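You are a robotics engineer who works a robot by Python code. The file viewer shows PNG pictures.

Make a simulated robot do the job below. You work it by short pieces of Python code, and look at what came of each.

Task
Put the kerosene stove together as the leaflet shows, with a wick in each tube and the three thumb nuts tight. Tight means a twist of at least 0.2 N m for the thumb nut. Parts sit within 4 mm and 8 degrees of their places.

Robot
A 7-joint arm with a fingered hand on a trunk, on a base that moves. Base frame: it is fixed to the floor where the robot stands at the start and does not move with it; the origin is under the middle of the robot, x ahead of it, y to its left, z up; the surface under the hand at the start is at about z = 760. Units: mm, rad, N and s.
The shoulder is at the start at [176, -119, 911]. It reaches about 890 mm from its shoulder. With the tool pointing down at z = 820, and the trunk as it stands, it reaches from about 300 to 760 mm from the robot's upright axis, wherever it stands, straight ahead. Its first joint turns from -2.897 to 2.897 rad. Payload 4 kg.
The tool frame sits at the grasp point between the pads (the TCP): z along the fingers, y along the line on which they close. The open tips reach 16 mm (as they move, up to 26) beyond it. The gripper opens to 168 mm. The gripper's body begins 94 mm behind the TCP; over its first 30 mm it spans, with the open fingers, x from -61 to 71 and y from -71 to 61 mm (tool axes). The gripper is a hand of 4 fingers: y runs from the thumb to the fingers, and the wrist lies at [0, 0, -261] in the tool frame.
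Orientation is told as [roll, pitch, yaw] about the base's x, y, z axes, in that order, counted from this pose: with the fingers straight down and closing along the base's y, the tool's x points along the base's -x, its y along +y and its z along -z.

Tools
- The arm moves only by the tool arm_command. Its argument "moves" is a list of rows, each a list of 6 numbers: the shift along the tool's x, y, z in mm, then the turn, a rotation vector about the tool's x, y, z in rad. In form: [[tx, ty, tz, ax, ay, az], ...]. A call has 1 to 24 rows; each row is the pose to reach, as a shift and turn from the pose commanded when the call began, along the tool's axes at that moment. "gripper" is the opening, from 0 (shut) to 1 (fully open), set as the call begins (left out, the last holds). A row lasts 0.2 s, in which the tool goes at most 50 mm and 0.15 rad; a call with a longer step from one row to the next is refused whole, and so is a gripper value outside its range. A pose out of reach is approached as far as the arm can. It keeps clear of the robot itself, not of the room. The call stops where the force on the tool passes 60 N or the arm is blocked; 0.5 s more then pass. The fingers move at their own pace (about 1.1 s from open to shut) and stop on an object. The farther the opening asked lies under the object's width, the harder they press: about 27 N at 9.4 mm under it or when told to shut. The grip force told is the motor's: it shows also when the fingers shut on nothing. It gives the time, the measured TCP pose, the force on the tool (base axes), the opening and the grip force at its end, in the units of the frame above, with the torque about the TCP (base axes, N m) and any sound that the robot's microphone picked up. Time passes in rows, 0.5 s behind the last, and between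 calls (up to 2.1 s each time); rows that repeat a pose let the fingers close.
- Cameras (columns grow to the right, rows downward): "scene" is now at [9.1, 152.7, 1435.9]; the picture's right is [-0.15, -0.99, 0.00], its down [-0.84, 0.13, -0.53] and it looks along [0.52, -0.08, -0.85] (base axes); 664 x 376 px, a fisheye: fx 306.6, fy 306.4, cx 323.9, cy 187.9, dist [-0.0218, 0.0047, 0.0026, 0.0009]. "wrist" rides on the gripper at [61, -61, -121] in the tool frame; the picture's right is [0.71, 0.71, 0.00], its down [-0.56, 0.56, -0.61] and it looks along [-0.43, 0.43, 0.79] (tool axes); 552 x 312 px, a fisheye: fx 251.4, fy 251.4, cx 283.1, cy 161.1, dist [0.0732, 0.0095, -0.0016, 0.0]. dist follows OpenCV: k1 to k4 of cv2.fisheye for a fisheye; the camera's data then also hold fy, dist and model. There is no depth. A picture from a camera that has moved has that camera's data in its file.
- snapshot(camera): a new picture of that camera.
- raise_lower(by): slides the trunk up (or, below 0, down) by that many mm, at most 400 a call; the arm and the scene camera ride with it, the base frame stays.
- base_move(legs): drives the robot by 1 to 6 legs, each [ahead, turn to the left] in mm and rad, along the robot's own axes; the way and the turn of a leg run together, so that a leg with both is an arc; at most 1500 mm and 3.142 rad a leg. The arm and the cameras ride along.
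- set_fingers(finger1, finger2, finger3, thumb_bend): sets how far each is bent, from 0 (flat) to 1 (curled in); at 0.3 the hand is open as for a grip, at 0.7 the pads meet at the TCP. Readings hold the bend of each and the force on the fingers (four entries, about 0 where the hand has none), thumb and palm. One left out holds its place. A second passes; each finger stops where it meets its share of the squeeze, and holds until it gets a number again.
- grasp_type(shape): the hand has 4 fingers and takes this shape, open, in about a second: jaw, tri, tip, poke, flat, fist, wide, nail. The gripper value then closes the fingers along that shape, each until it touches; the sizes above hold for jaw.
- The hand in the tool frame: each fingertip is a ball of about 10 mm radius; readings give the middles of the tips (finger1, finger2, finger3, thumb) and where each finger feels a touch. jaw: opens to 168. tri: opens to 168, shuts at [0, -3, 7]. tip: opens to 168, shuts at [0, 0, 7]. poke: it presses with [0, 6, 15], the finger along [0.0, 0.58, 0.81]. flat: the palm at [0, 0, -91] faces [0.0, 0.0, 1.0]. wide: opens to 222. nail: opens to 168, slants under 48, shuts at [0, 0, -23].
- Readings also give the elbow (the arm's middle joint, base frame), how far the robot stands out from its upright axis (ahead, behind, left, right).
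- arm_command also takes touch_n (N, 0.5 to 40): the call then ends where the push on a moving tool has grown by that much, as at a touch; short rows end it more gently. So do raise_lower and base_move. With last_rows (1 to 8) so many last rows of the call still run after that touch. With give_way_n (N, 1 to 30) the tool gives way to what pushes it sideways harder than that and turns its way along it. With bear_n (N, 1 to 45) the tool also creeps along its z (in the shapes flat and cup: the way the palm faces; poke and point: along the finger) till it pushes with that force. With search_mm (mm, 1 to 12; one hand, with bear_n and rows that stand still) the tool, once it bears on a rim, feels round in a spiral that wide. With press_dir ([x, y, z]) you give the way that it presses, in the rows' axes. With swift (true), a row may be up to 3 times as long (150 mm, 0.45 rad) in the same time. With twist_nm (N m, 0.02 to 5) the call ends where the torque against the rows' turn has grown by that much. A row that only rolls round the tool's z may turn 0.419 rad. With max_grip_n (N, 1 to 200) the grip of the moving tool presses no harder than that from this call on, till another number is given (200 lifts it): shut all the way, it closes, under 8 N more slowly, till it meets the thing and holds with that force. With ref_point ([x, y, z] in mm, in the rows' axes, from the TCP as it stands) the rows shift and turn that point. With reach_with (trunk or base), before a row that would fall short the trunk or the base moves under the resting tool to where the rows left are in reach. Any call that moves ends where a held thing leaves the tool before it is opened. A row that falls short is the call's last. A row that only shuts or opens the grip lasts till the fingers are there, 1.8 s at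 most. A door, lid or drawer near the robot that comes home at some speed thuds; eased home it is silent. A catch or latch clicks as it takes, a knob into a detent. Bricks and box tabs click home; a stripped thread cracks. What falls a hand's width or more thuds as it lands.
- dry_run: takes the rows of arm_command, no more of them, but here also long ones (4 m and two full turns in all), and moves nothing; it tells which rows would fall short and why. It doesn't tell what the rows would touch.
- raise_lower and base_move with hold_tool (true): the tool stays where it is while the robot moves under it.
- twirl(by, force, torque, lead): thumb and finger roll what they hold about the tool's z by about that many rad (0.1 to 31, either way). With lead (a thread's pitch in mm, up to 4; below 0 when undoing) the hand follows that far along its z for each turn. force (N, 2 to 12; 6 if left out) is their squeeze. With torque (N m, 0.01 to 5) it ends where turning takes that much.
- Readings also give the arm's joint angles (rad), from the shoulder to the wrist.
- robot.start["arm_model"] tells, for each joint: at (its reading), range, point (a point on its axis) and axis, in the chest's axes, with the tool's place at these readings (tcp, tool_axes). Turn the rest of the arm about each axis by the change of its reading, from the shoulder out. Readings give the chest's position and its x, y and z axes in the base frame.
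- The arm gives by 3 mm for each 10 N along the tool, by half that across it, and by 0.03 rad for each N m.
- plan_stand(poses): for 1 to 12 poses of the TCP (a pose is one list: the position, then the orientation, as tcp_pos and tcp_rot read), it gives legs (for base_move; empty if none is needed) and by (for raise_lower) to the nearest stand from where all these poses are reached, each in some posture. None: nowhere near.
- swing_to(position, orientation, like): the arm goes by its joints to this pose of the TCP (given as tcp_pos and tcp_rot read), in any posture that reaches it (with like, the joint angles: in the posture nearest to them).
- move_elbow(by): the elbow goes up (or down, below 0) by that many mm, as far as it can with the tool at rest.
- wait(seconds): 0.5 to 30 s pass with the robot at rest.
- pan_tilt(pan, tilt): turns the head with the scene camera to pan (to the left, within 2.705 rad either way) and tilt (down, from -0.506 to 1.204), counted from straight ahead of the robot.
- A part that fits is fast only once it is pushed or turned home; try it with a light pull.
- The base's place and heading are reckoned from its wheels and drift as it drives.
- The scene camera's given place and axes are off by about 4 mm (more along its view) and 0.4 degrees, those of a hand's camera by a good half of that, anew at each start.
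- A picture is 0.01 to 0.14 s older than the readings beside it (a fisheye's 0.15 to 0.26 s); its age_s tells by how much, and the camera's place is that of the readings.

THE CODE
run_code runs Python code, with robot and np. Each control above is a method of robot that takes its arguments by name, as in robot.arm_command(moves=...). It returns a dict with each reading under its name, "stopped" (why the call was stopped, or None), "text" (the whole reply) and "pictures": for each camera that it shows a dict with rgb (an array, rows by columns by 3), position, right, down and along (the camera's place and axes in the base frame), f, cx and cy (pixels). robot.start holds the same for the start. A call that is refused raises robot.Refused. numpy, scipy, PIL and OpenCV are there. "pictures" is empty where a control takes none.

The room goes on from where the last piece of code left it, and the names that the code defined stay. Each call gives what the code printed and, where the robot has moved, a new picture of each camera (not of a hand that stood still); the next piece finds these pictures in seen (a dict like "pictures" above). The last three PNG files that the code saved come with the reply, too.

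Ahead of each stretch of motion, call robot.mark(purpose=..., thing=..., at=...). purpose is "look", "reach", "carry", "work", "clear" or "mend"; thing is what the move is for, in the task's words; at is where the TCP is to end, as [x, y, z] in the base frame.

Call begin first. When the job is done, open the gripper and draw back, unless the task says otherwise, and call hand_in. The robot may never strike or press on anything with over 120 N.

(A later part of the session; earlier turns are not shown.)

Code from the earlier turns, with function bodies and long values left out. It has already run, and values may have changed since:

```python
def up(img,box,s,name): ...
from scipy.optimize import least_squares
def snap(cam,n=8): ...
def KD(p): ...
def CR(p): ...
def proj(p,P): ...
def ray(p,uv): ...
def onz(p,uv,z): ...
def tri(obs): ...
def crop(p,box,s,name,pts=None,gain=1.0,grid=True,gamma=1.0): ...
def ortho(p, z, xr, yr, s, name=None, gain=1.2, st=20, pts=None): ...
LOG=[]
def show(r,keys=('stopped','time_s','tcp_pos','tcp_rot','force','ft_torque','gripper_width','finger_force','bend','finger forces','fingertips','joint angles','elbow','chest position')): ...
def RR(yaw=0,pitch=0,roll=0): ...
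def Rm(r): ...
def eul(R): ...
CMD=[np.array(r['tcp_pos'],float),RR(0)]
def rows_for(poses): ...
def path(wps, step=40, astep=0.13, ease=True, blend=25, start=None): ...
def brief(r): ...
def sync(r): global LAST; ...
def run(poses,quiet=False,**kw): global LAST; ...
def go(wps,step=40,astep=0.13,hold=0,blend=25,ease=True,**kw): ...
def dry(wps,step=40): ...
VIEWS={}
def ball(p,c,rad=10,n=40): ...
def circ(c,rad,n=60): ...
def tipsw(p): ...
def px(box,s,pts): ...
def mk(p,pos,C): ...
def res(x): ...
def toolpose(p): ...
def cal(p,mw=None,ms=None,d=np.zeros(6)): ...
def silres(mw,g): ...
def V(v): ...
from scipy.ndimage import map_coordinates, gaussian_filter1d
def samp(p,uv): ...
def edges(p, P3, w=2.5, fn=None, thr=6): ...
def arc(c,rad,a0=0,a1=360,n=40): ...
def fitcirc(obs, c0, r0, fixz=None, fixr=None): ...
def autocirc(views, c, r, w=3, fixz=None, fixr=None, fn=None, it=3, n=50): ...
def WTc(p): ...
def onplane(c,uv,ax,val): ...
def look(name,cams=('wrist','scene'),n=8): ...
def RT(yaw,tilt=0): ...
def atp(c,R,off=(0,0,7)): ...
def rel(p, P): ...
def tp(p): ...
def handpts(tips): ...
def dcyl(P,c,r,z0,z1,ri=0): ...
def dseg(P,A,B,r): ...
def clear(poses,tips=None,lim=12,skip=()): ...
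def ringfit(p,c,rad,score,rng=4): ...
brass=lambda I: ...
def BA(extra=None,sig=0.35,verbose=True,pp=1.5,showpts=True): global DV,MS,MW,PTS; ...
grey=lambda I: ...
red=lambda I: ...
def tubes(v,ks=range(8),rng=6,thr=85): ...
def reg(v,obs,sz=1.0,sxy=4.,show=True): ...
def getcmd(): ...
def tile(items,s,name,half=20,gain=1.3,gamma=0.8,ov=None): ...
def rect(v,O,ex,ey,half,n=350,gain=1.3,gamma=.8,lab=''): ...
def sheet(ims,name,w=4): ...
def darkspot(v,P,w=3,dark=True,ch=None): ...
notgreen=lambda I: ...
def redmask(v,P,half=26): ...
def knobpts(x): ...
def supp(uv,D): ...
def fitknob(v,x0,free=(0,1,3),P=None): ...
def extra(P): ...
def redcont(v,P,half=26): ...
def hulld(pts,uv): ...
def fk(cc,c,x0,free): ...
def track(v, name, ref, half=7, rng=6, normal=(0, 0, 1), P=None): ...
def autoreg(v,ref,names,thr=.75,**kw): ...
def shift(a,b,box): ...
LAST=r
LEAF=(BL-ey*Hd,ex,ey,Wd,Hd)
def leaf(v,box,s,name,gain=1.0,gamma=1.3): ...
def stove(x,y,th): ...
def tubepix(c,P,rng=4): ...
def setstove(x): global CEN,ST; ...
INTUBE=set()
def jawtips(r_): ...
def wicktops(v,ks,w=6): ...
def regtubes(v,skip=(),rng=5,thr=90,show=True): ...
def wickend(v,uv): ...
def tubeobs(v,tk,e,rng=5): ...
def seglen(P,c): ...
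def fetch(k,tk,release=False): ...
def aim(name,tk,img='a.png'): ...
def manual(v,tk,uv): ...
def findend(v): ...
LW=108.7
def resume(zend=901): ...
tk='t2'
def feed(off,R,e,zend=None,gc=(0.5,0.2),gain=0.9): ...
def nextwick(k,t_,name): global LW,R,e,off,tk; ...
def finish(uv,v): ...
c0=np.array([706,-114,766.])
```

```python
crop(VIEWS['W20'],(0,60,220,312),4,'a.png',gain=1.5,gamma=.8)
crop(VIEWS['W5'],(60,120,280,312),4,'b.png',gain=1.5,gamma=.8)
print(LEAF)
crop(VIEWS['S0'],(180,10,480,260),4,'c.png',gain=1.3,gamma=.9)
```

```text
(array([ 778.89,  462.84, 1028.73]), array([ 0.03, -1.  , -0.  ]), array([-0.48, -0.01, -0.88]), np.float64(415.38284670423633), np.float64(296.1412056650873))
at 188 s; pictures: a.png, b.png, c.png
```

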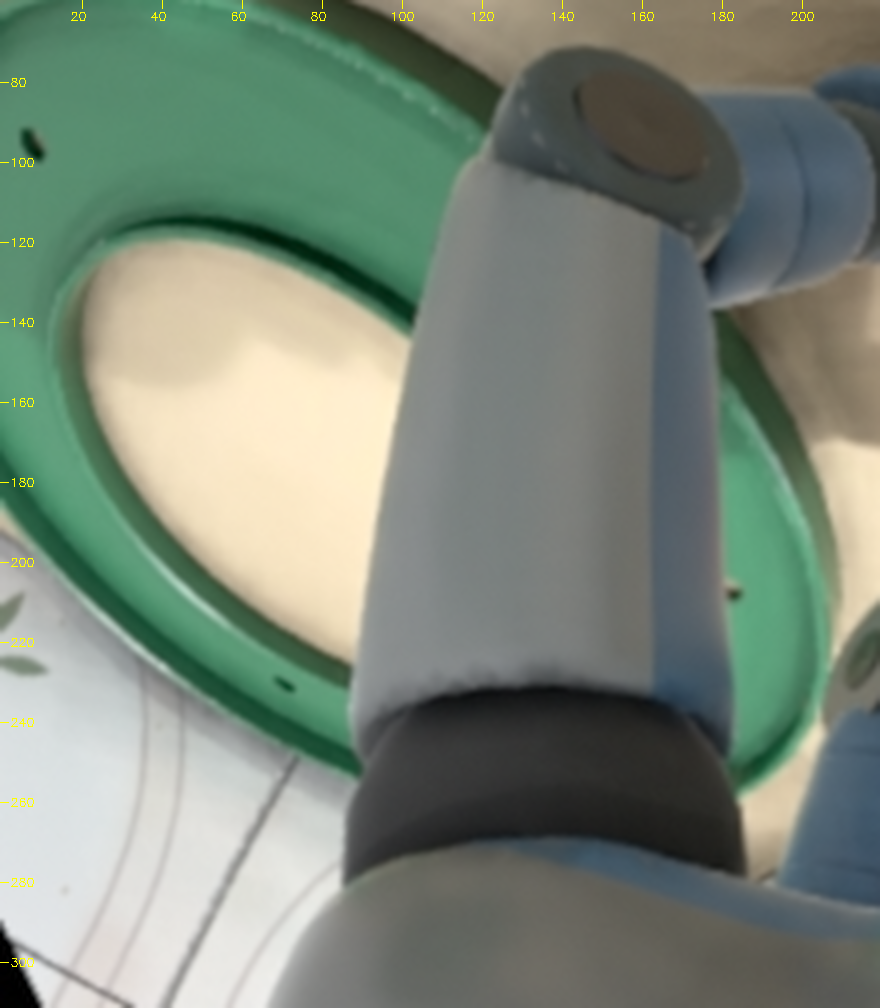

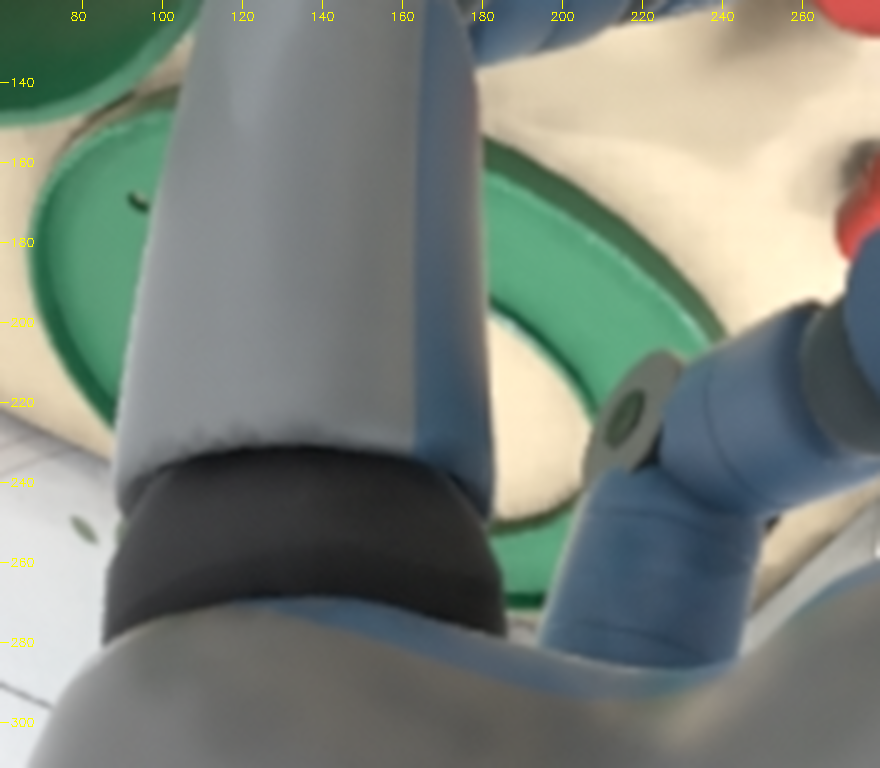

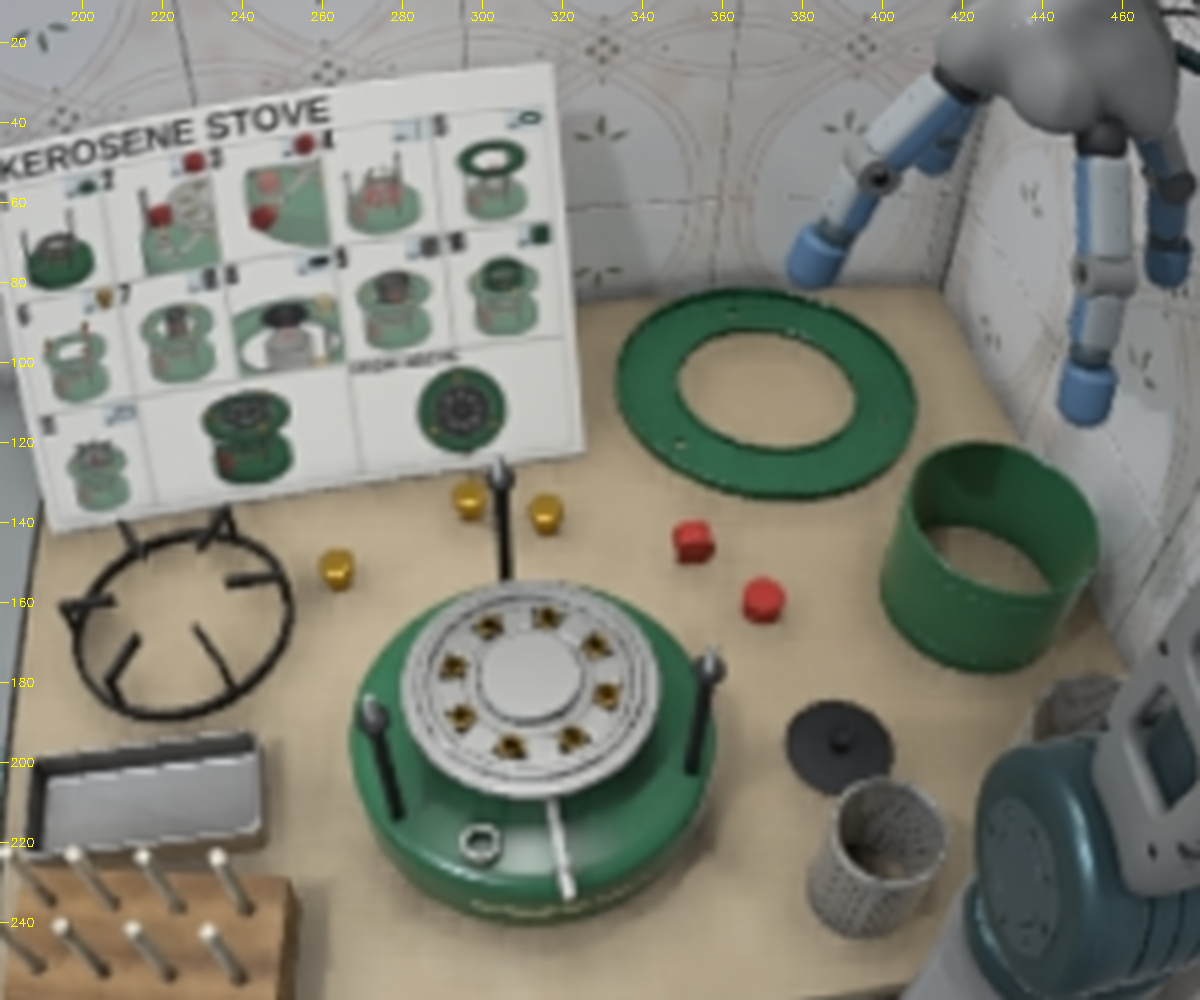

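```python
C=np.array([706,-114.])
def ovl(v,box,s,name,cs,gain=1.5,gamma=.8,n=120):
    c=V(v); pts=np.vstack([proj(c,circ([cc[0],cc[1],cc[2]],cc[3],n)) for cc in cs]); crop(VIEWS[v],box,s,name,pts=pts,gain=gain,gamma=gamma)
cs=[(706,-114,760.5,123),(706,-114,770,123),(706,-114,770,71.5),(706,-114,760.5,71.5)]
ovl('W19',(0,20,220,260),5,'a.png',cs)
ovl('W20',(0,40,220,270),5,'b.png',cs)
crop(VIEWS['W6'],(60,130,280,312),5,'c.png',gain=1.5,gamma=.8)
print(dry([([706,-114,778],RR(-42))]))
```

```text
would fall short: row 1 (row 1: the arm can't take that pose from this posture; short by 18.0 mm and 0.035 rad; no clear posture reaches the last pose from here; it does with the base 100.0 mm ahead and 0.0 to the left; it does with the tool turned by [0.192, -0.175, 0.0] rad about the base axes; with reach_with the robot looks for a place from which the rows are in reach)
fingertips at the last pose, as now bent (base frame): [[698.0, -107.0, 773.0], [713.0, -106.0, 772.0], [715.0, -123.0, 773.0], [698.0, -123.0, 773.0]]
at 188 s; pictures: scene, wrist, a.png, b.png, c.png
```

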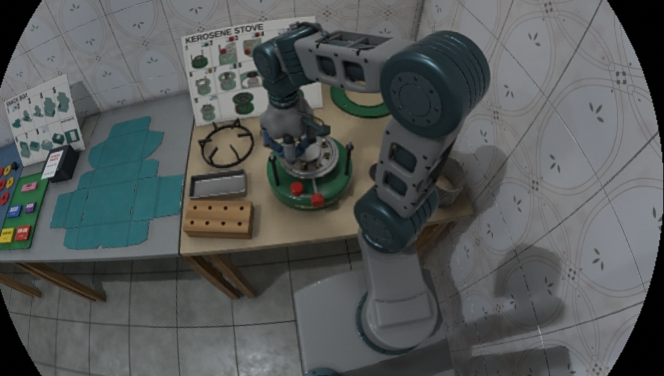

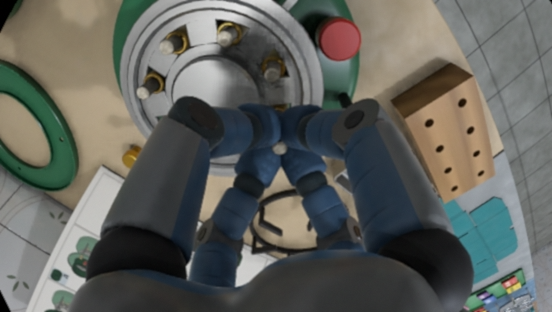

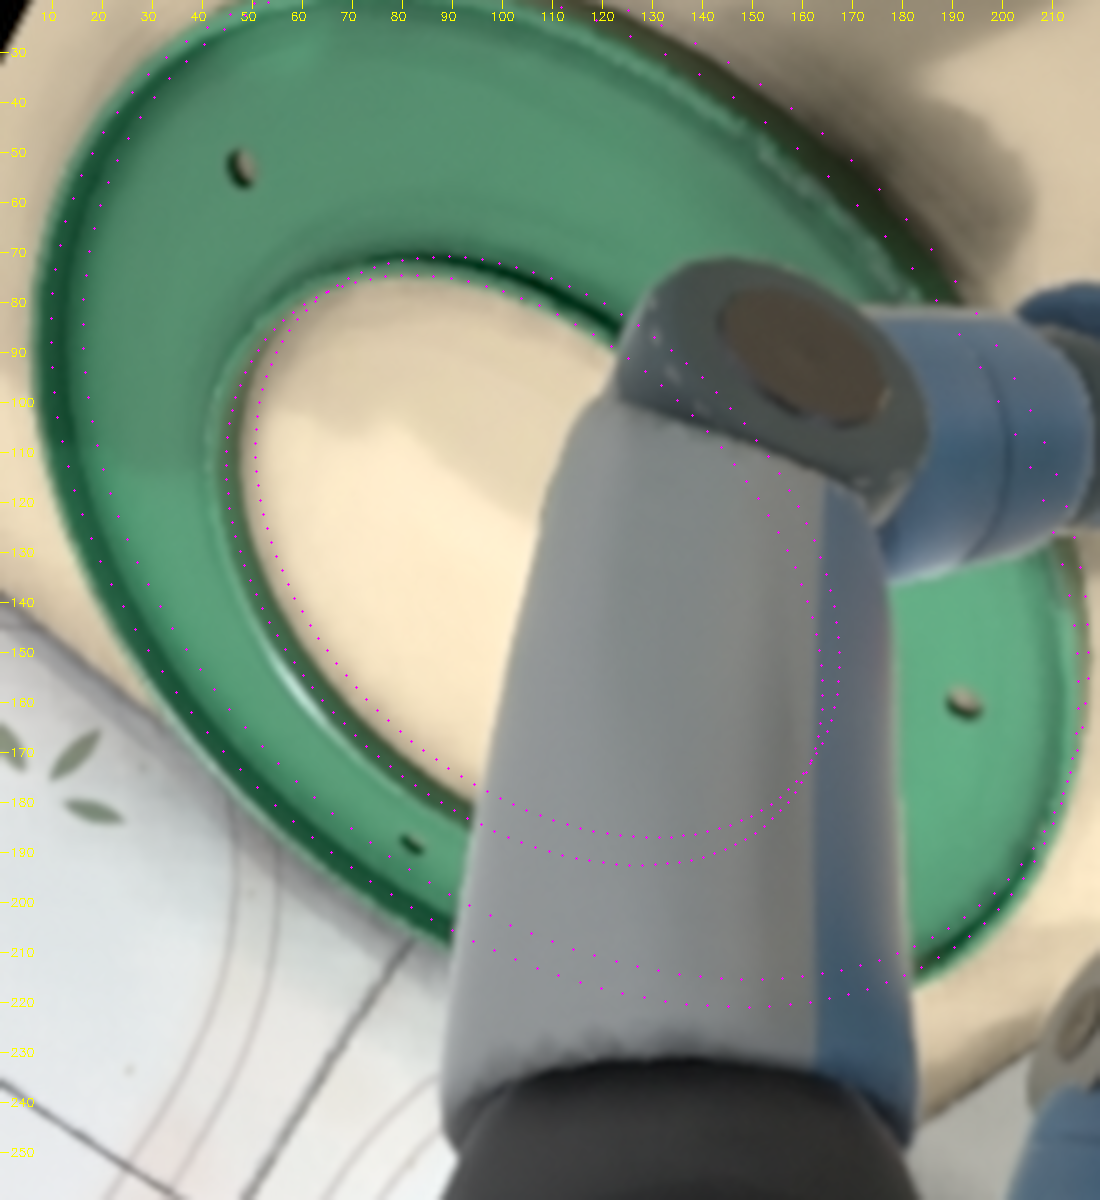

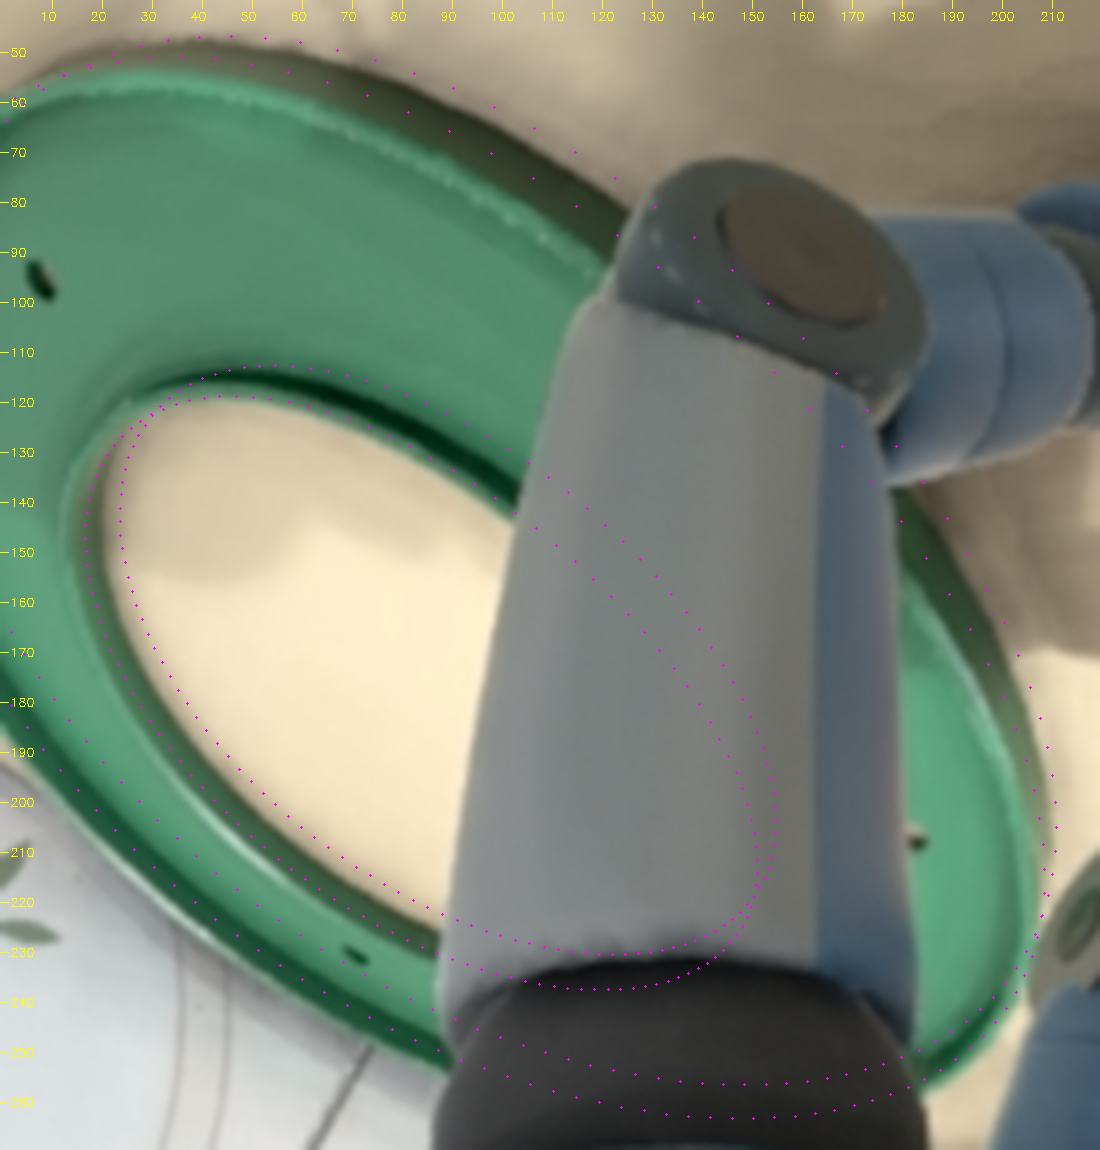

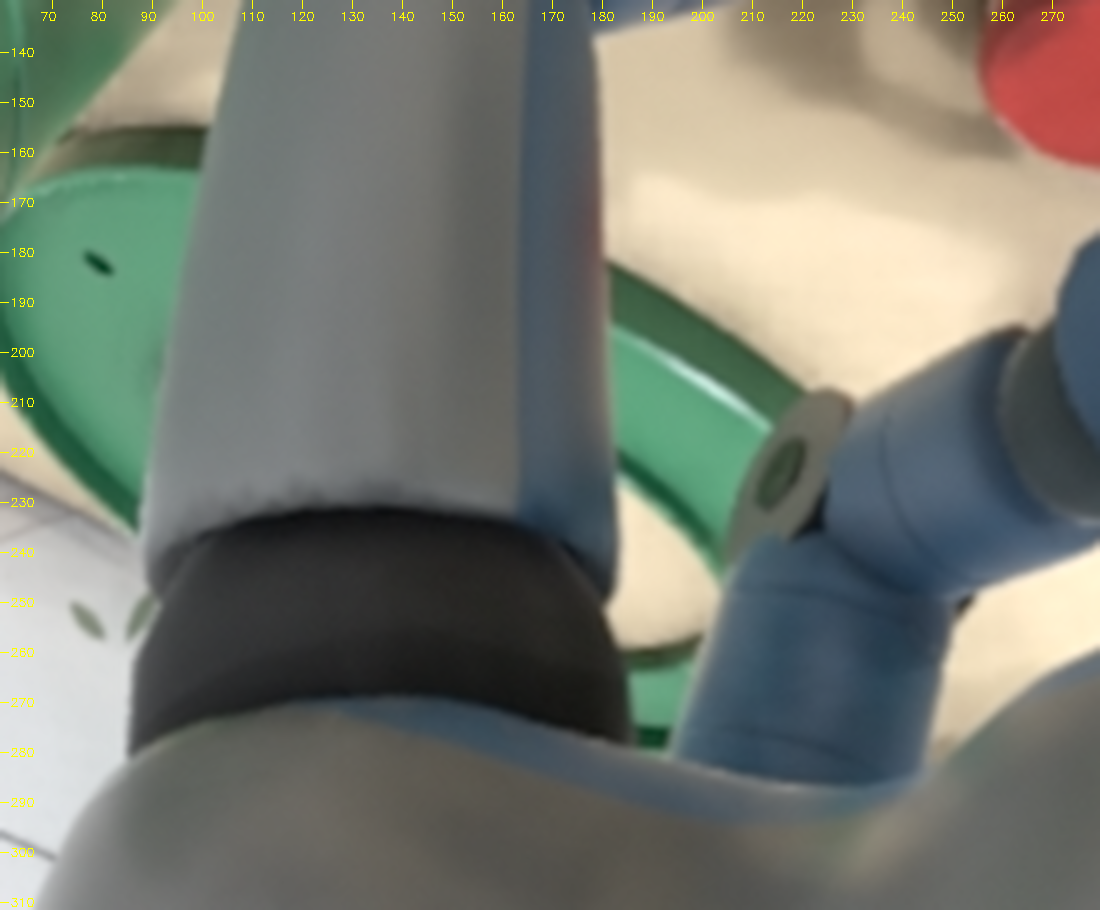

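```python
def green(I): return (I[...,1]-I[...,0])/(I.sum(-1)+30)*600
def silpts(v,c,r,z,a0,a1,w=6,n=40,sign=1):
    p=V(v); P3=arc([c[0],c[1],z],r,a0,a1,n); uv=proj(p,P3); t=np.gradient(uv,axis=0); t/=np.linalg.norm(t,axis=1,keepdims=True); nn=np.stack([t[:,1],-t[:,0]],1)
    uo=proj(p,arc([c[0],c[1],z],r+sign,a0,a1,n)); nn*=np.sign(((uo-uv)*nn).sum(1))[:,None]
    s=np.arange(-w,w+.01,.2); I=samp(p,uv[:,None]+nn[:,None]*s[None,:,None]); out=[]
    for i in range(n):
        if not(2<uv[i,0]<548 and 2<uv[i,1]<308): continue
        R_=I[i,:,0]; G=gaussian_filter1d(R_,3,order=1); j=G.argmax()
        if j<5 or j>len(s)-6: continue
        if G[j]*5>10 and I[i,-1,0]>=I[i,-1,2]-8 and I[i,0,1]>I[i,0,0]+2: out.append(uv[i]+nn[i]*s[j])
    return np.array(out).reshape(-1,2)
ims=[]
res={}
for v in ('W19','W20','W5','W6','W3'):
    p=V(v); az=np.degrees(np.arctan2(*(p['position'][:2]-C)[::-1]))
    d=np.linalg.norm(p['position'][:2]-C); al=np.degrees(np.arccos(min(123/d,1)))
    res[v]=dict(ob=silpts(v,C,124,760.5,az-al+8,az+al-8),ot=silpts(v,C,124,772,az+al+8,az+360-al-8),it=silpts(v,C,72,770,az-60,az+60,sign=-1),ib=silpts(v,C,73,760.5,az+90,az+270,sign=-1))
    print(v,{k:len(a) for k,a in res[v].items()})
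vs=list(res)
def rs(x):
    o=[]
    for i,v in enumerate(vs):
        c=x[4+2*i:6+2*i]
        for k,(r_,z_) in dict(ob=(x[0],760.5),ot=(x[0],x[1]),it=(x[2],x[3]),ib=(x[2],760.5)).items():
            uv=res[v][k]
            if len(uv):
                p=V(v); Q=onz(p,uv,z_); e_=Q[:,:2]-c; L=np.linalg.norm(e_,axis=1,keepdims=True); Q2=np.c_[c+e_/L*r_,Q[:,2]]
                tt=np.c_[-e_[:,1]/L[:,0],e_[:,0]/L[:,0],0*L]; a=proj(p,Q2); tg=proj(p,Q2+tt*.1)-a; tg/=np.linalg.norm(tg,axis=1,keepdims=True)
                o.append((uv-a)[:,0]*tg[:,1]-(uv-a)[:,1]*tg[:,0])
    return np.concatenate(o)
s=least_squares(rs,np.r_[123,770,72,770,np.tile(C,len(vs))],loss='cauchy',f_scale=.4); print(s.x,np.median(abs(s.fun)))
```

```text
W19 {'ob': 24, 'ot': 29, 'it': 20, 'ib': 25}
W20 {'ob': 30, 'ot': 13, 'it': 18, 'ib': 26}
W5 {'ob': 16, 'ot': 13, 'it': 16, 'ib': 10}
W6 {'ob': 14, 'ot': 19, 'it': 12, 'ib': 9}
W3 {'ob': 19, 'ot': 6, 'it': 29, 'ib': 16}
[ 126.58  770.96   74.03  768.24  710.54 -114.36  712.19 -115.15  712.11 -114.01  712.33 -114.33  708.25 -114.48] 0.20342023905951426
at 188 s; pictures: none, as the robot has not moved
```

```python
import json,re
seen_=set()
for l in LOG:
    m=re.search(r'fingertips: (\[\[.*?\]\])',l)
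    if m:
        T=np.array(json.loads(m.group(1))); key=tuple(np.round(T[1,1:]/3).astype(int))
        if key not in seen_: seen_.add(key); print(np.round(T,1).tolist())
Rg=RR(-50)
for x in (690,680,675,670,660):
    print(x,dry([([x,-108,850],Rg),([x,-108,778],Rg),([x,-108,820],Rg),([x-10,-100,880],Rg),([x-70,-50,990],Rg),([391,118,990],Rg)]).split('\n')[0][:400])
print(robot.start['arm_model']); print(LAST['text'])
```

```text
[[124.3, -0.3, -12.7], [-0.3, 47.0, 6.5], [24.4, -0.3, -35.0], [-0.5, -46.4, 6.8]]
[[124.3, -0.3, -12.7], [-0.2, 35.2, 7.1], [22.7, -1.3, -52.1], [0.3, -34.1, 6.9]]
[[124.3, -0.3, -12.7], [0.6, 24.4, 8.9], [22.7, -1.3, -52.1], [0.2, -17.7, 6.7]]
[[124.3, -0.3, -12.7], [-0.3, 22.9, 7.1], [22.7, -1.3, -52.1], [-0.8, -20.6, 7.1]]
[[124.3, -0.3, -12.7], [0.0, 26.2, 9.1], [22.7, -1.3, -52.1], [-0.1, -17.1, 5.6]]
[[124.3, -0.3, -12.7], [-0.2, 32.2, 7.5], [22.7, -1.3, -52.1], [0.2, -21.7, 6.6]]
[[124.3, -0.3, -12.7], [-0.1, 8.5, 6.2], [22.7, -1.3, -52.1], [0.6, -9.8, 7.7]]
[[124.3, -0.3, -12.7], [1.0, 25.1, 11.1], [22.7, -1.3, -52.1], [-0.3, -17.5, 5.7]]
[[124.3, -0.3, -12.7], [0.3, 25.8, 12.1], [22.7, -1.3, -52.1], [0.1, -15.8, 5.9]]
[[48.4, -0.1, 10.8], [0.1, 21.0, 10.1], [22.7, -1.3, -52.1], [0.0, -20.6, 7.6]]
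[[29.4, -0.3, 10.7], [-0.1, 13.0, 8.2], [22.7, -1.3, -52.1], [-0.7, -18.8, 7.2]]
[[61.5, -0.5, 6.4], [0.6, 20.5, 7.3], [22.7, -1.3, -52.1], [-0.3, -25.5, 6.1]]
[[61.5, -0.5, 6.4], [-0.3, 29.7, 5.9], [22.7, -1.3, -52.1], [-0.2, -9.5, 6.4]]
[[24.9, 0.5, 5.2], [0.4, 26.3, 5.0], [-26.3, 0.0, 6.0], [-0.2, -24.3, 5.5]]
[[12.5, -0.1, 6.7], [0.2, 12.1, 7.1], [-9.9, -0.1, 6.8], [0.0, -11.0, 7.3]]
[[18.7, -0.1, 5.8], [-0.1, 18.8, 7.4], [-19.6, -0.6, 7.8], [-0.1, -18.8, 6.8]]
[[18.5, -0.3, 7.5], [-0.1, 19.1, 7.7], [-18.6, -0.1, 5.8], [0.2, -19.6, 6.1]]
690 would fall short: row 1, 2, 3, 4 (row 1: the arm can't take that pose from this posture; short by 10.0 mm and 0.017 rad; another posture of the arm reaches the last pose; with reach_with the robot looks for a place from which the rows are in reach)
680 every row is in reach
675 every row is in reach
670 every row is in reach
660 every row is in reach
{'at': [0.79587, -0.82502, -0.18134, 1.43134, 0.00035, 1.89159, -1.542], 'range': [[-2.86234, 2.86234], [-2.35619, 2.35619], [-1.46608, 2.05949], [0.03491, 2.56563], [-1.46608, 1.46608], [-2.00713, 2.00713], [-3.00197, 3.00197]], 'point': [[60.0, 0.0, -159.7], [176.1, -118.6, -79.7], [176.1, -118.6, 0.1], [164.2, -118.9, 264.5], [353.5, -113.4, 365.3], [424.6, -111.3, 388.9], [424.6, -111.3, 318.9]], 'axis': [[0.0, 0.0, -1.0], [0.0, 0.0, -1.0], [-0.0292, 0.9996, 0.0], [-0.0292, 0.9996, 0.0], [0.3151, 0.0092, -0.949], [-0.0289, 0.9996, 0.0001], [0.0, 0.0001, -1.0]], 'slides': [False, False, False, False, False, False, False], 'tcp': [424.6, -111.3, 128.1], 'tool_axes': [[-1.0, -0.0001, 0.0], [-0.0001, 1.0, 0.0001], [0.0, 0.0001, -1.0]]}
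time_s: 188.1
tcp_pos: [373.7, 162.3, 901.0]
tcp_rot: [-0.003, -0.003, -0.037]
force: [0.1, -0.2, -0.4]
ft_torque: [0.01, -0.02, 0.01]
gripper_width: 6.9
finger_force: 7.9
shape: jaw
bend: [0.7, 0.69, 0.69, 0.68]
finger forces: [6.4, 7.3, 7.2, 0.1, 7.4, 0.0]
fingertips: [[11.7, 0.0, 6.0], [-0.3, 10.8, 6.9], [-11.9, -0.5, 5.9], [0.6, -11.8, 5.3]]
touch: [[3.3, -0.3, 6.2], [0.5, 3.8, 7.1], [-4.1, -0.4, 5.2], [0.1, -4.6, 6.2]]
joint angles: [0.038, -0.686, -0.096, 2.143, 0.01, 1.093, -0.895]
elbow: [155.2, -2.4, 1259.5]
joints allow a turn about the tool's z of: [4.363, -2.094]
trunk travel left (down, up): [-481.0, 109.0]
robot x, y, heading: [-81.8, -0.7, 0.008]
stands out: [517.0, 255.0, 267.0, 267.0]
chest position: [-78.8, -0.2, 997.0]
chest axes: [[1.0, 0.001, 0.0], [-0.001, 1.0, 0.0], [0.0, 0.0, 1.0]]
head pan, tilt: [-0.148, 1.012]
at 188 s; pictures: scene, wrist
```

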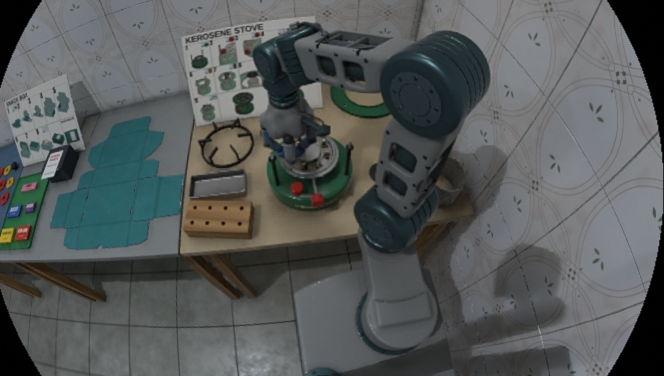

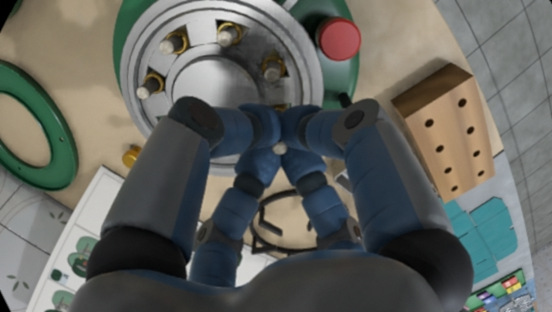

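```python
INTUBE.add('t5')
p0=CMD[0].copy(); R_=CMD[1]
robot.mark(purpose='clear',thing='wick',at=[400.,110.,995.])
wps=[(np.r_[p0[:2],980],R_),([398,112,995],RR(-45))]
print(clear(path(wps,8,blend=16)[3:],jawtips(20),lim=10,skip=('deck','boss')))
ps=path(wps,40,blend=16)
r=run([(p0,R_)]+ps,gripper=0.12)
look('49'); crop(VIEWS['W49'],(100,0,460,312),3,'a.png',gain=1.3,gamma=.85,pts=proj(V('W49'),np.array([PTS['t%d'%i]+[0,0,16] for i in range(8)]+[PTS['post'+k]+[0,0,19] for k in 'FLR'])))
```

```text
{}
t=191.4 stop=None pos=[398.3, 112.0, 995.7] rot=[ -0.1   0.2 -45. ] F=[-0.4, 0.7, 0.3] T=[0.02, 0.0, 0.01] w=21.4 gf=0.0 ff=[0.1, 0.1, 0.1, 0.0, 0.0, 0.0] | joints allow a turn about the tool's z of=[3.665, -2.793]
   cmd-meas [-0.3  0.  -0.7] q [0.03, -0.457, -0.183, 1.895, -0.016, 1.429, -0.342] elbow [134.0, -9.8, 1262.5] chest z 997.0
49 cmd [398. 112. 995.] read [398.3 112.  995.7] cam [397.03 112.77 995.87] [ -0.06   0.17 -44.93]
at 191 s; pictures: scene, wrist, a.png
```

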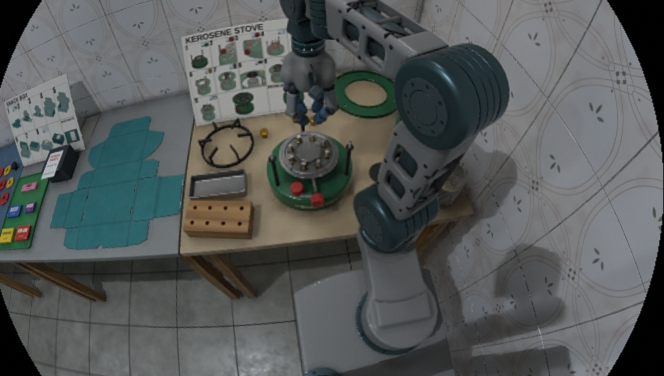

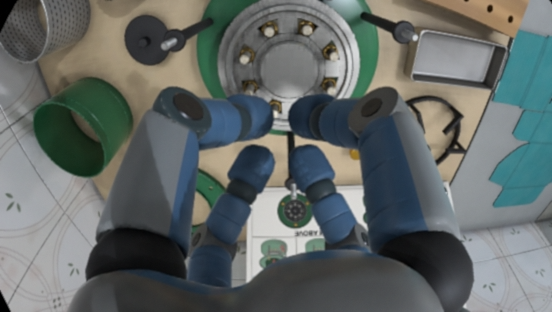

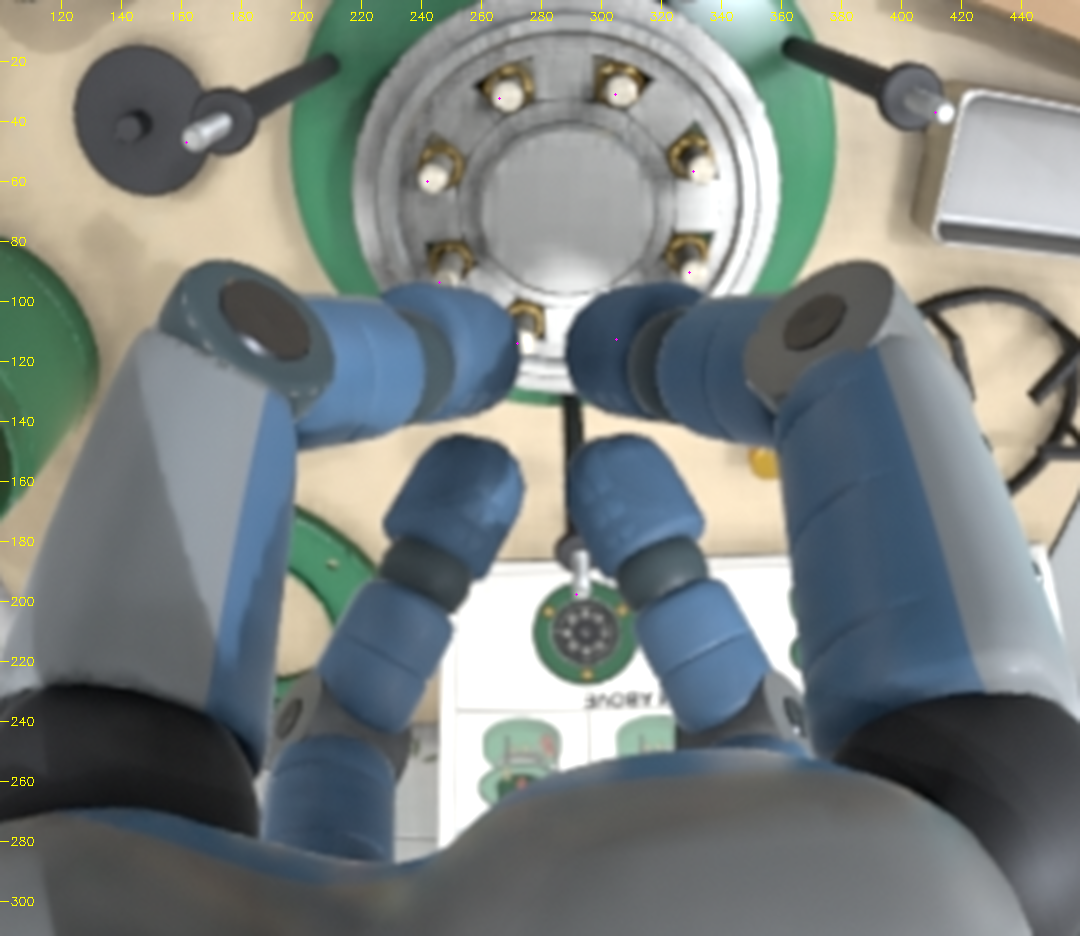

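```python
crop(VIEWS['S49'],(260,110,360,215),10,'a.png',gain=1.4,gamma=.9)
tile([('W49',PTS['post'+k]+[0,0,10]) for k in 'RFL'],460,'b.png',half=20)
crop(VIEWS['W49'],(205,0,375,140),7,'c.png',gain=1.0,gamma=1.1)
```

```text
at 191 s; pictures: a.png, b.png, c.png
```

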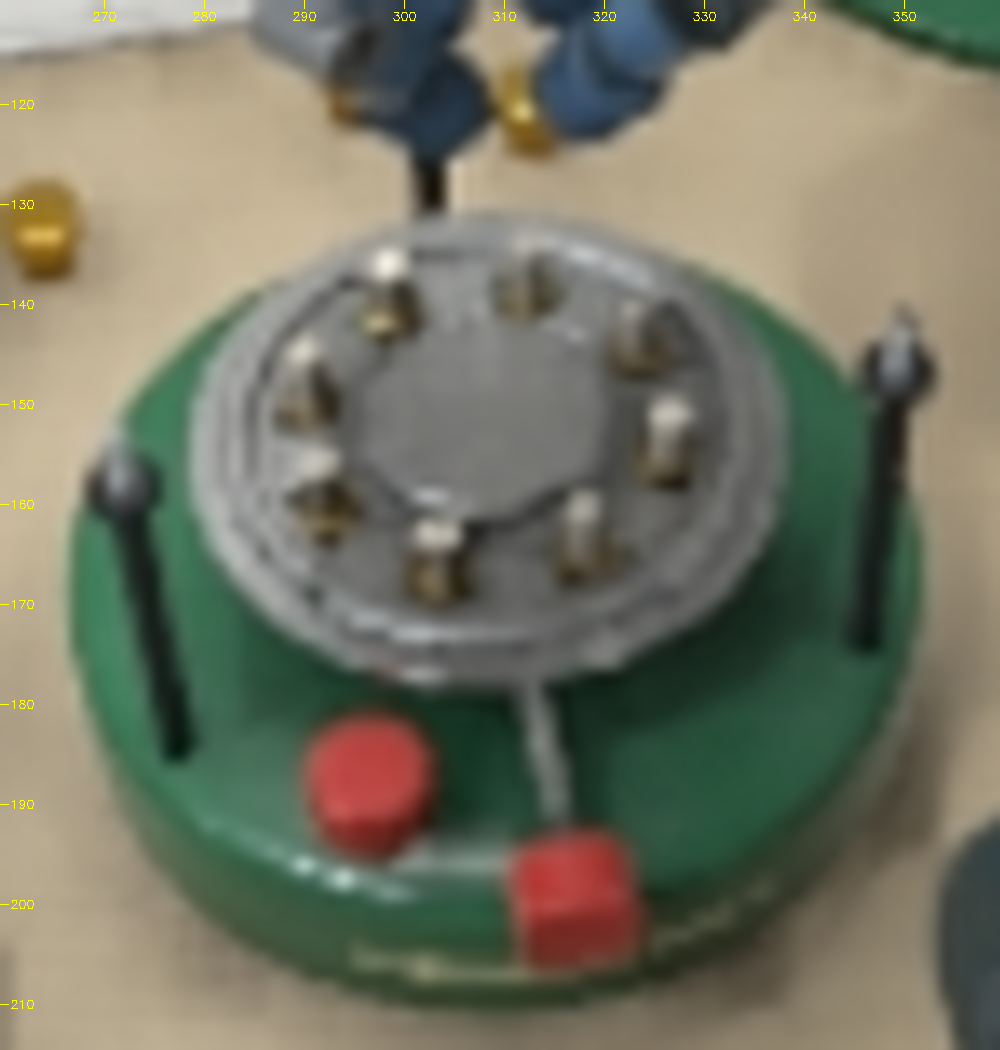

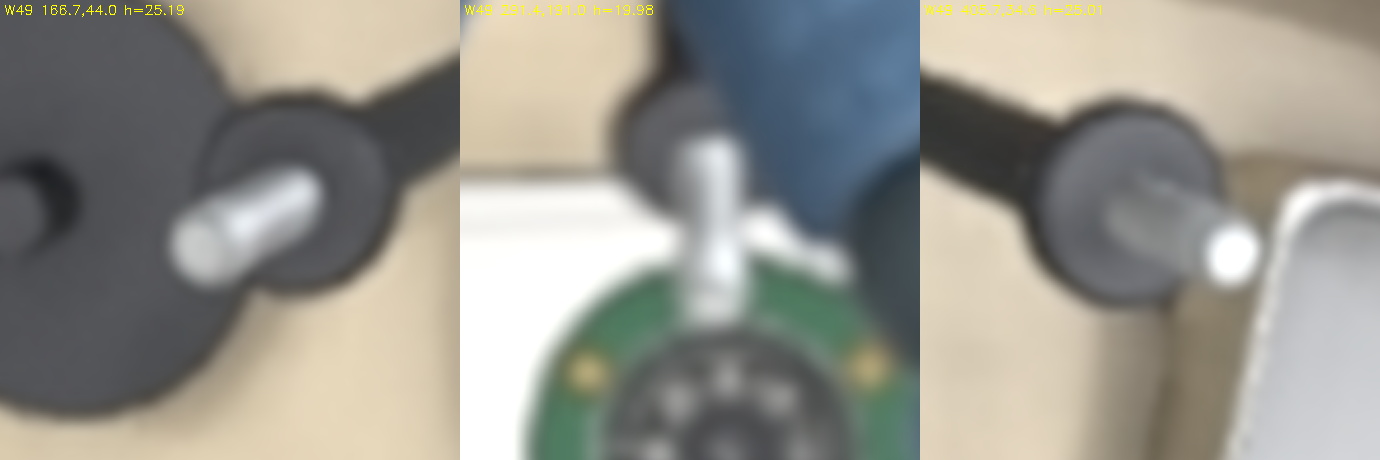

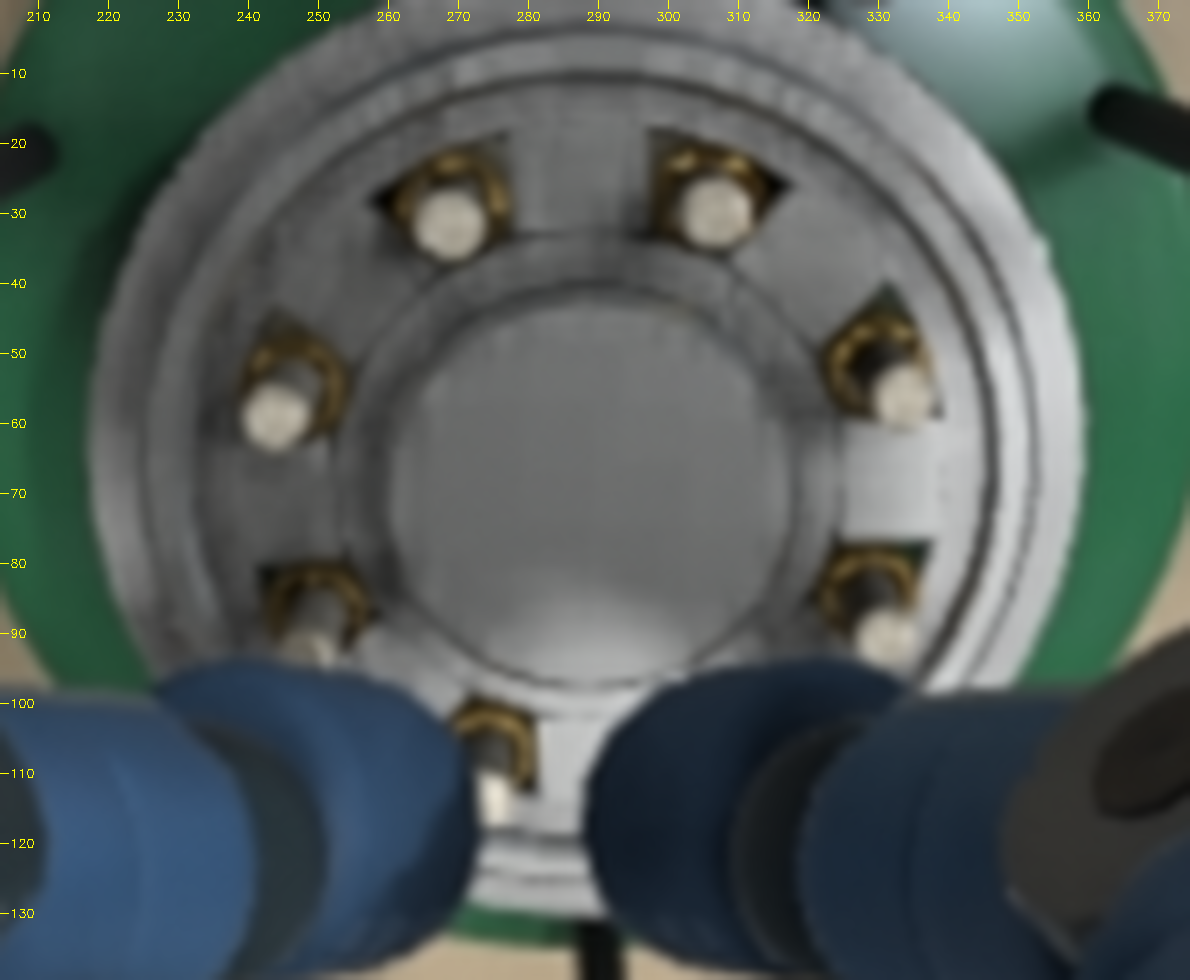

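```python
def tl(v,P,xy,s=460,half=20):
    c=V(v); u=proj(c,P); h=half*c['f']/np.linalg.norm(P-c['position']); return u+(np.array(xy,float)/((s-1)/2)-1)*h
o={'postR':tl('W49',PTS['postR']+[0,0,10],(294,195)),'postF':tl('W49',PTS['postF']+[0,0,10],(248,152)),'postL':tl('W49',PTS['postL']+[0,0,10],(214,207))}
st={'R':tl('W49',PTS['postR']+[0,0,10],(203,251)),'F':tl('W49',PTS['postF']+[0,0,10],(255,303)),'L':tl('W49',PTS['postL']+[0,0,10],(313,256))}
for k in ('t1','t2','t3','t4','t5','t6'):
    u_,s_=ringfit(V('W49'),PTS[k],6.2,brass,4); print(k,u_,s_,u_-proj(V('W49'),PTS[k])); o[k]=u_
reg('W49',o)
for k in 'RFL':
    print(k,[onz(V('W49'),st[k],z).round(2) for z in (945,947)],PTS['post'+k],onz(V('W49'),o['post'+k],927.8))
wt={'w3':(448,225),'w4':(718,211),'w5':(903,399),'w2':(274,416),'w6':(886,637)}
for k,q in wt.items():
    uv=px((205,0),7,q); PTS[k]=onz(V('W49'),uv,882.5); print(k,PTS[k],PTS['t'+k[1]])
Rg=RR(-50); G=np.array([678,-109.])
wps=[([470,55,990],Rg),(np.r_[G-[10,-6],880],Rg),(np.r_[G,850],Rg),(np.r_[G,812],Rg)]
print(clear(path(wps,8),jawtips(20),lim=15))
robot.mark(purpose='reach',thing='top ring',at=[678.,-109.,779.])
r=go(wps,45,hold=1)
look('50',('wrist',))
ovl('W50',(0,0,552,312),2,'a.png',[(709,-114,771,126.5),(709,-114,768.3,74)],gain=1.2)
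```

```text
t1 [249.74  86.66] 53.427433013916016 [ 1.74 -1.04]
t2 [246.82  54.52] 66.81430053710938 [ 2.44 -1.34]
t3 [269.52  28.41] 67.96479034423828 [ 2.42 -1.37]
t4 [305.22  27.71] 63.64500427246094 [ 1.89 -0.63]
t5 [330.2   52.17] 75.51873016357422 [ 2.19 -0.42]
t6 [328.85  84.58] 73.32727813720703 [ 2.08 -0.1 ]
W49 d [ 0.75 -2.11 -0.99 -0.21 -1.21  1.51] tool [397.78 110.65 994.88] true-cmd [-0.22 -1.35 -0.12] res {'postR': [0.0, -0.4], 'postF': [0.1, -0.1], 'postL': [-0.5, -0.4], 't1': [0.1, 0.5], 't2': [-0.4, 0.6], 't3': [-0.2, 0.5], 't4': [0.6, -0.1], 't5': [0.2, -0.1], 't6': [0.1, -0.2]}
R [array([346.79,  29.81, 945.  ]), array([346.41,  30.76, 947.  ])] [345.94  30.71 927.8 ] [346.19  30.62 927.8 ]
F [array([492.09, 122.98, 945.  ]), array([490.  , 122.84, 947.  ])] [490.45 123.   927.8 ] [490.62 122.92 927.8 ]
L [array([338.96, 203.04, 945.  ]), array([338.67, 201.96, 947.  ])] [338.27 202.01 927.8 ] [338.51 202.46 927.8 ]
w3 [351.13  99.62 882.5 ] [351.04  99.62 866.48]
w4 [349.06 133.62 882.5 ] [349.51 133.82 866.48]
w5 [372.98 159.33 882.5 ] [372.61 159.09 866.48]
w2 [375.95  76.05 882.5 ] [376.3   76.52 866.48]
w6 [407.37 160.22 882.5 ] [406.8  160.62 866.48]
{}
t=194.5 stop=None pos=[676.5, -110.7, 811.6] rot=[  0.3  -0.1 -49.9] F=[-0.8, 0.0, 0.0] T=[0.03, 0.02, -0.04] w=21.4 gf=0.1 ff=[0.0, 0.0, 0.0, 0.0, 0.0, 0.0] | joints allow a turn about the tool's z of=[4.363, -2.618]
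   cmd-meas [1.5 1.7 0.4] q [0.216, -0.072, 1.086, 0.66, -0.009, 1.391, -0.834] elbow [391.2, -68.1, 1086.1] chest z 997.0
50 cmd [ 678. -109.  812.] read [ 676.5 -110.7  811.6] cam [ 675.07 -110.69  810.82] [  0.12  -0.08 -49.94]
at 194 s; pictures: scene, wrist, a.png
```

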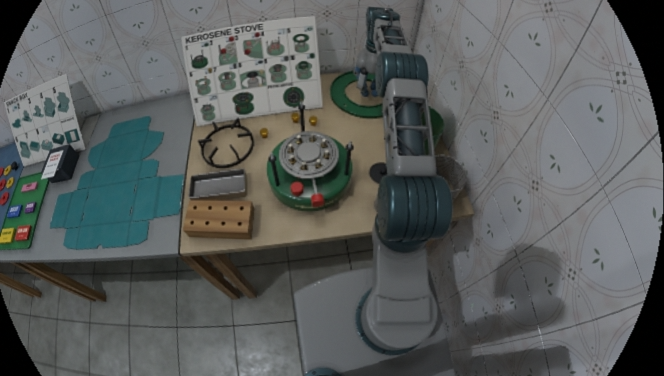

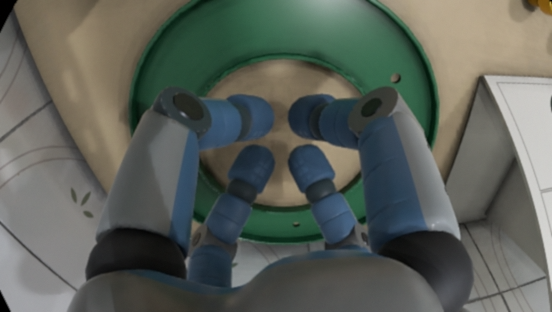

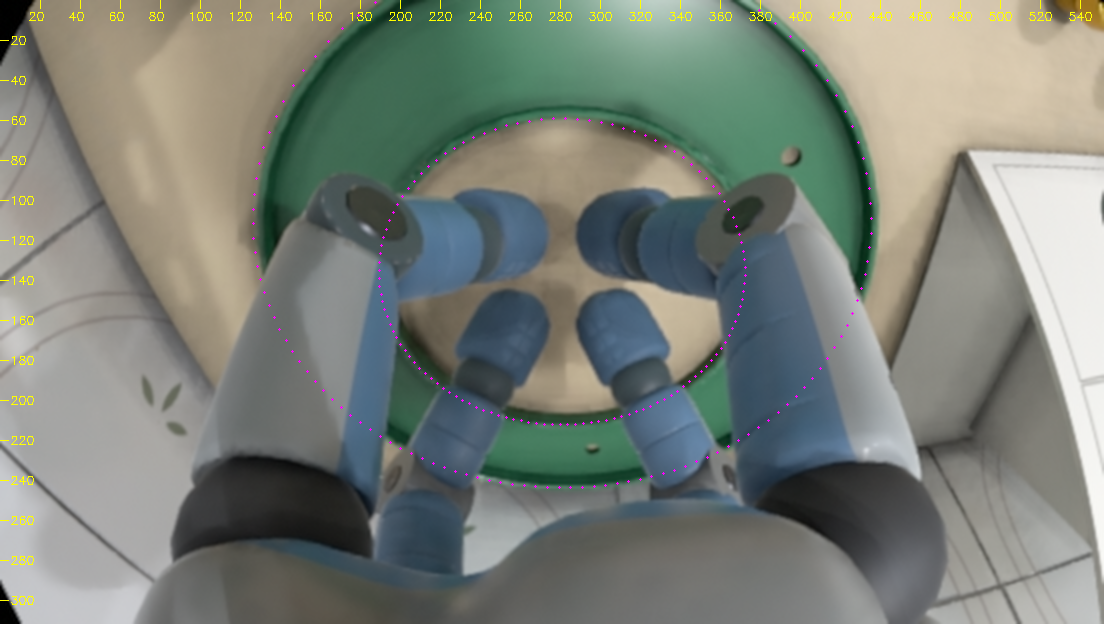

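```python
p0=CMD[0].copy(); Gp=np.array([680,-109.5])
r=run([(np.r_[Gp,800],Rg),(np.r_[Gp,788],Rg)],quiet=True)
r=run([(np.r_[Gp,z],Rg) for z in np.arange(785,773,-2.)],touch_n=2.5)
print(r['text'])
```

```text
t=197.2 stop=stopped in row 6: the force on the tool changed by as much as was asked; the commanded pose now lies on the row's line, as far along as the tool got pos=[680.0, -110.5, 778.7] rot=[  0.3   0.  -49.9] F=[-0.4, -0.2, 0.6] T=[0.04, 0.01, 0.0] w=21.7 gf=0.0 ff=[0.1, 0.7, 0.0, 0.1, 0.1, 0.0] | touch=[None, [1.3, 20.2, 18.3], None, None] | joints allow a turn about the tool's z of=[4.363, -2.618] | stopped in row 6=the force on the tool changed by as much as was asked; the commanded pose now lies on the row's line, as far along as the tool got
   cmd-meas [0. 0. 0.] q [0.213, -0.07, 1.152, 0.654, -0.009, 1.332, -0.833] elbow [395.6, -68.9, 1071.7] chest z 997.0
time_s: 197.2
tcp_pos: [680.0, -110.5, 778.7]
tcp_rot: [0.005, 0.0, -0.871]
force: [-0.4, -0.2, 0.6]
ft_torque: [0.04, 0.01, 0.0]
gripper_width: 21.7
finger_force: 0.0
shape: jaw
bend: [0.65, 0.65, 0.65, 0.65]
finger forces: [0.1, 0.7, 0.0, 0.1, 0.1, 0.0]
fingertips: [[19.2, 1.1, 5.7], [-0.4, 18.9, 7.2], [-19.9, -0.8, 6.1], [0.2, -19.0, 5.8]]
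touch: [-, [1.3, 20.2, 18.3], -, -]
joint angles: [0.213, -0.07, 1.152, 0.654, -0.009, 1.332, -0.833]
elbow: [395.6, -68.9, 1071.7]
joints allow a turn about the tool's z of: [4.363, -2.618]
trunk travel left (down, up): [-481.0, 109.0]
robot x, y, heading: [-81.8, -0.8, 0.008]
stands out: [819.0, 255.0, 267.0, 267.0]
chest position: [-78.8, -0.2, 997.0]
chest axes: [[1.0, 0.0011, 0.0], [-0.0011, 1.0, 0.0], [0.0, 0.0, 1.0]]
head pan, tilt: [-0.148, 1.012]
stopped in row 6: the force on the tool changed by as much as was asked; the commanded pose now lies on the row's line, as far along as the tool got
at 197 s; pictures: scene, wrist
```

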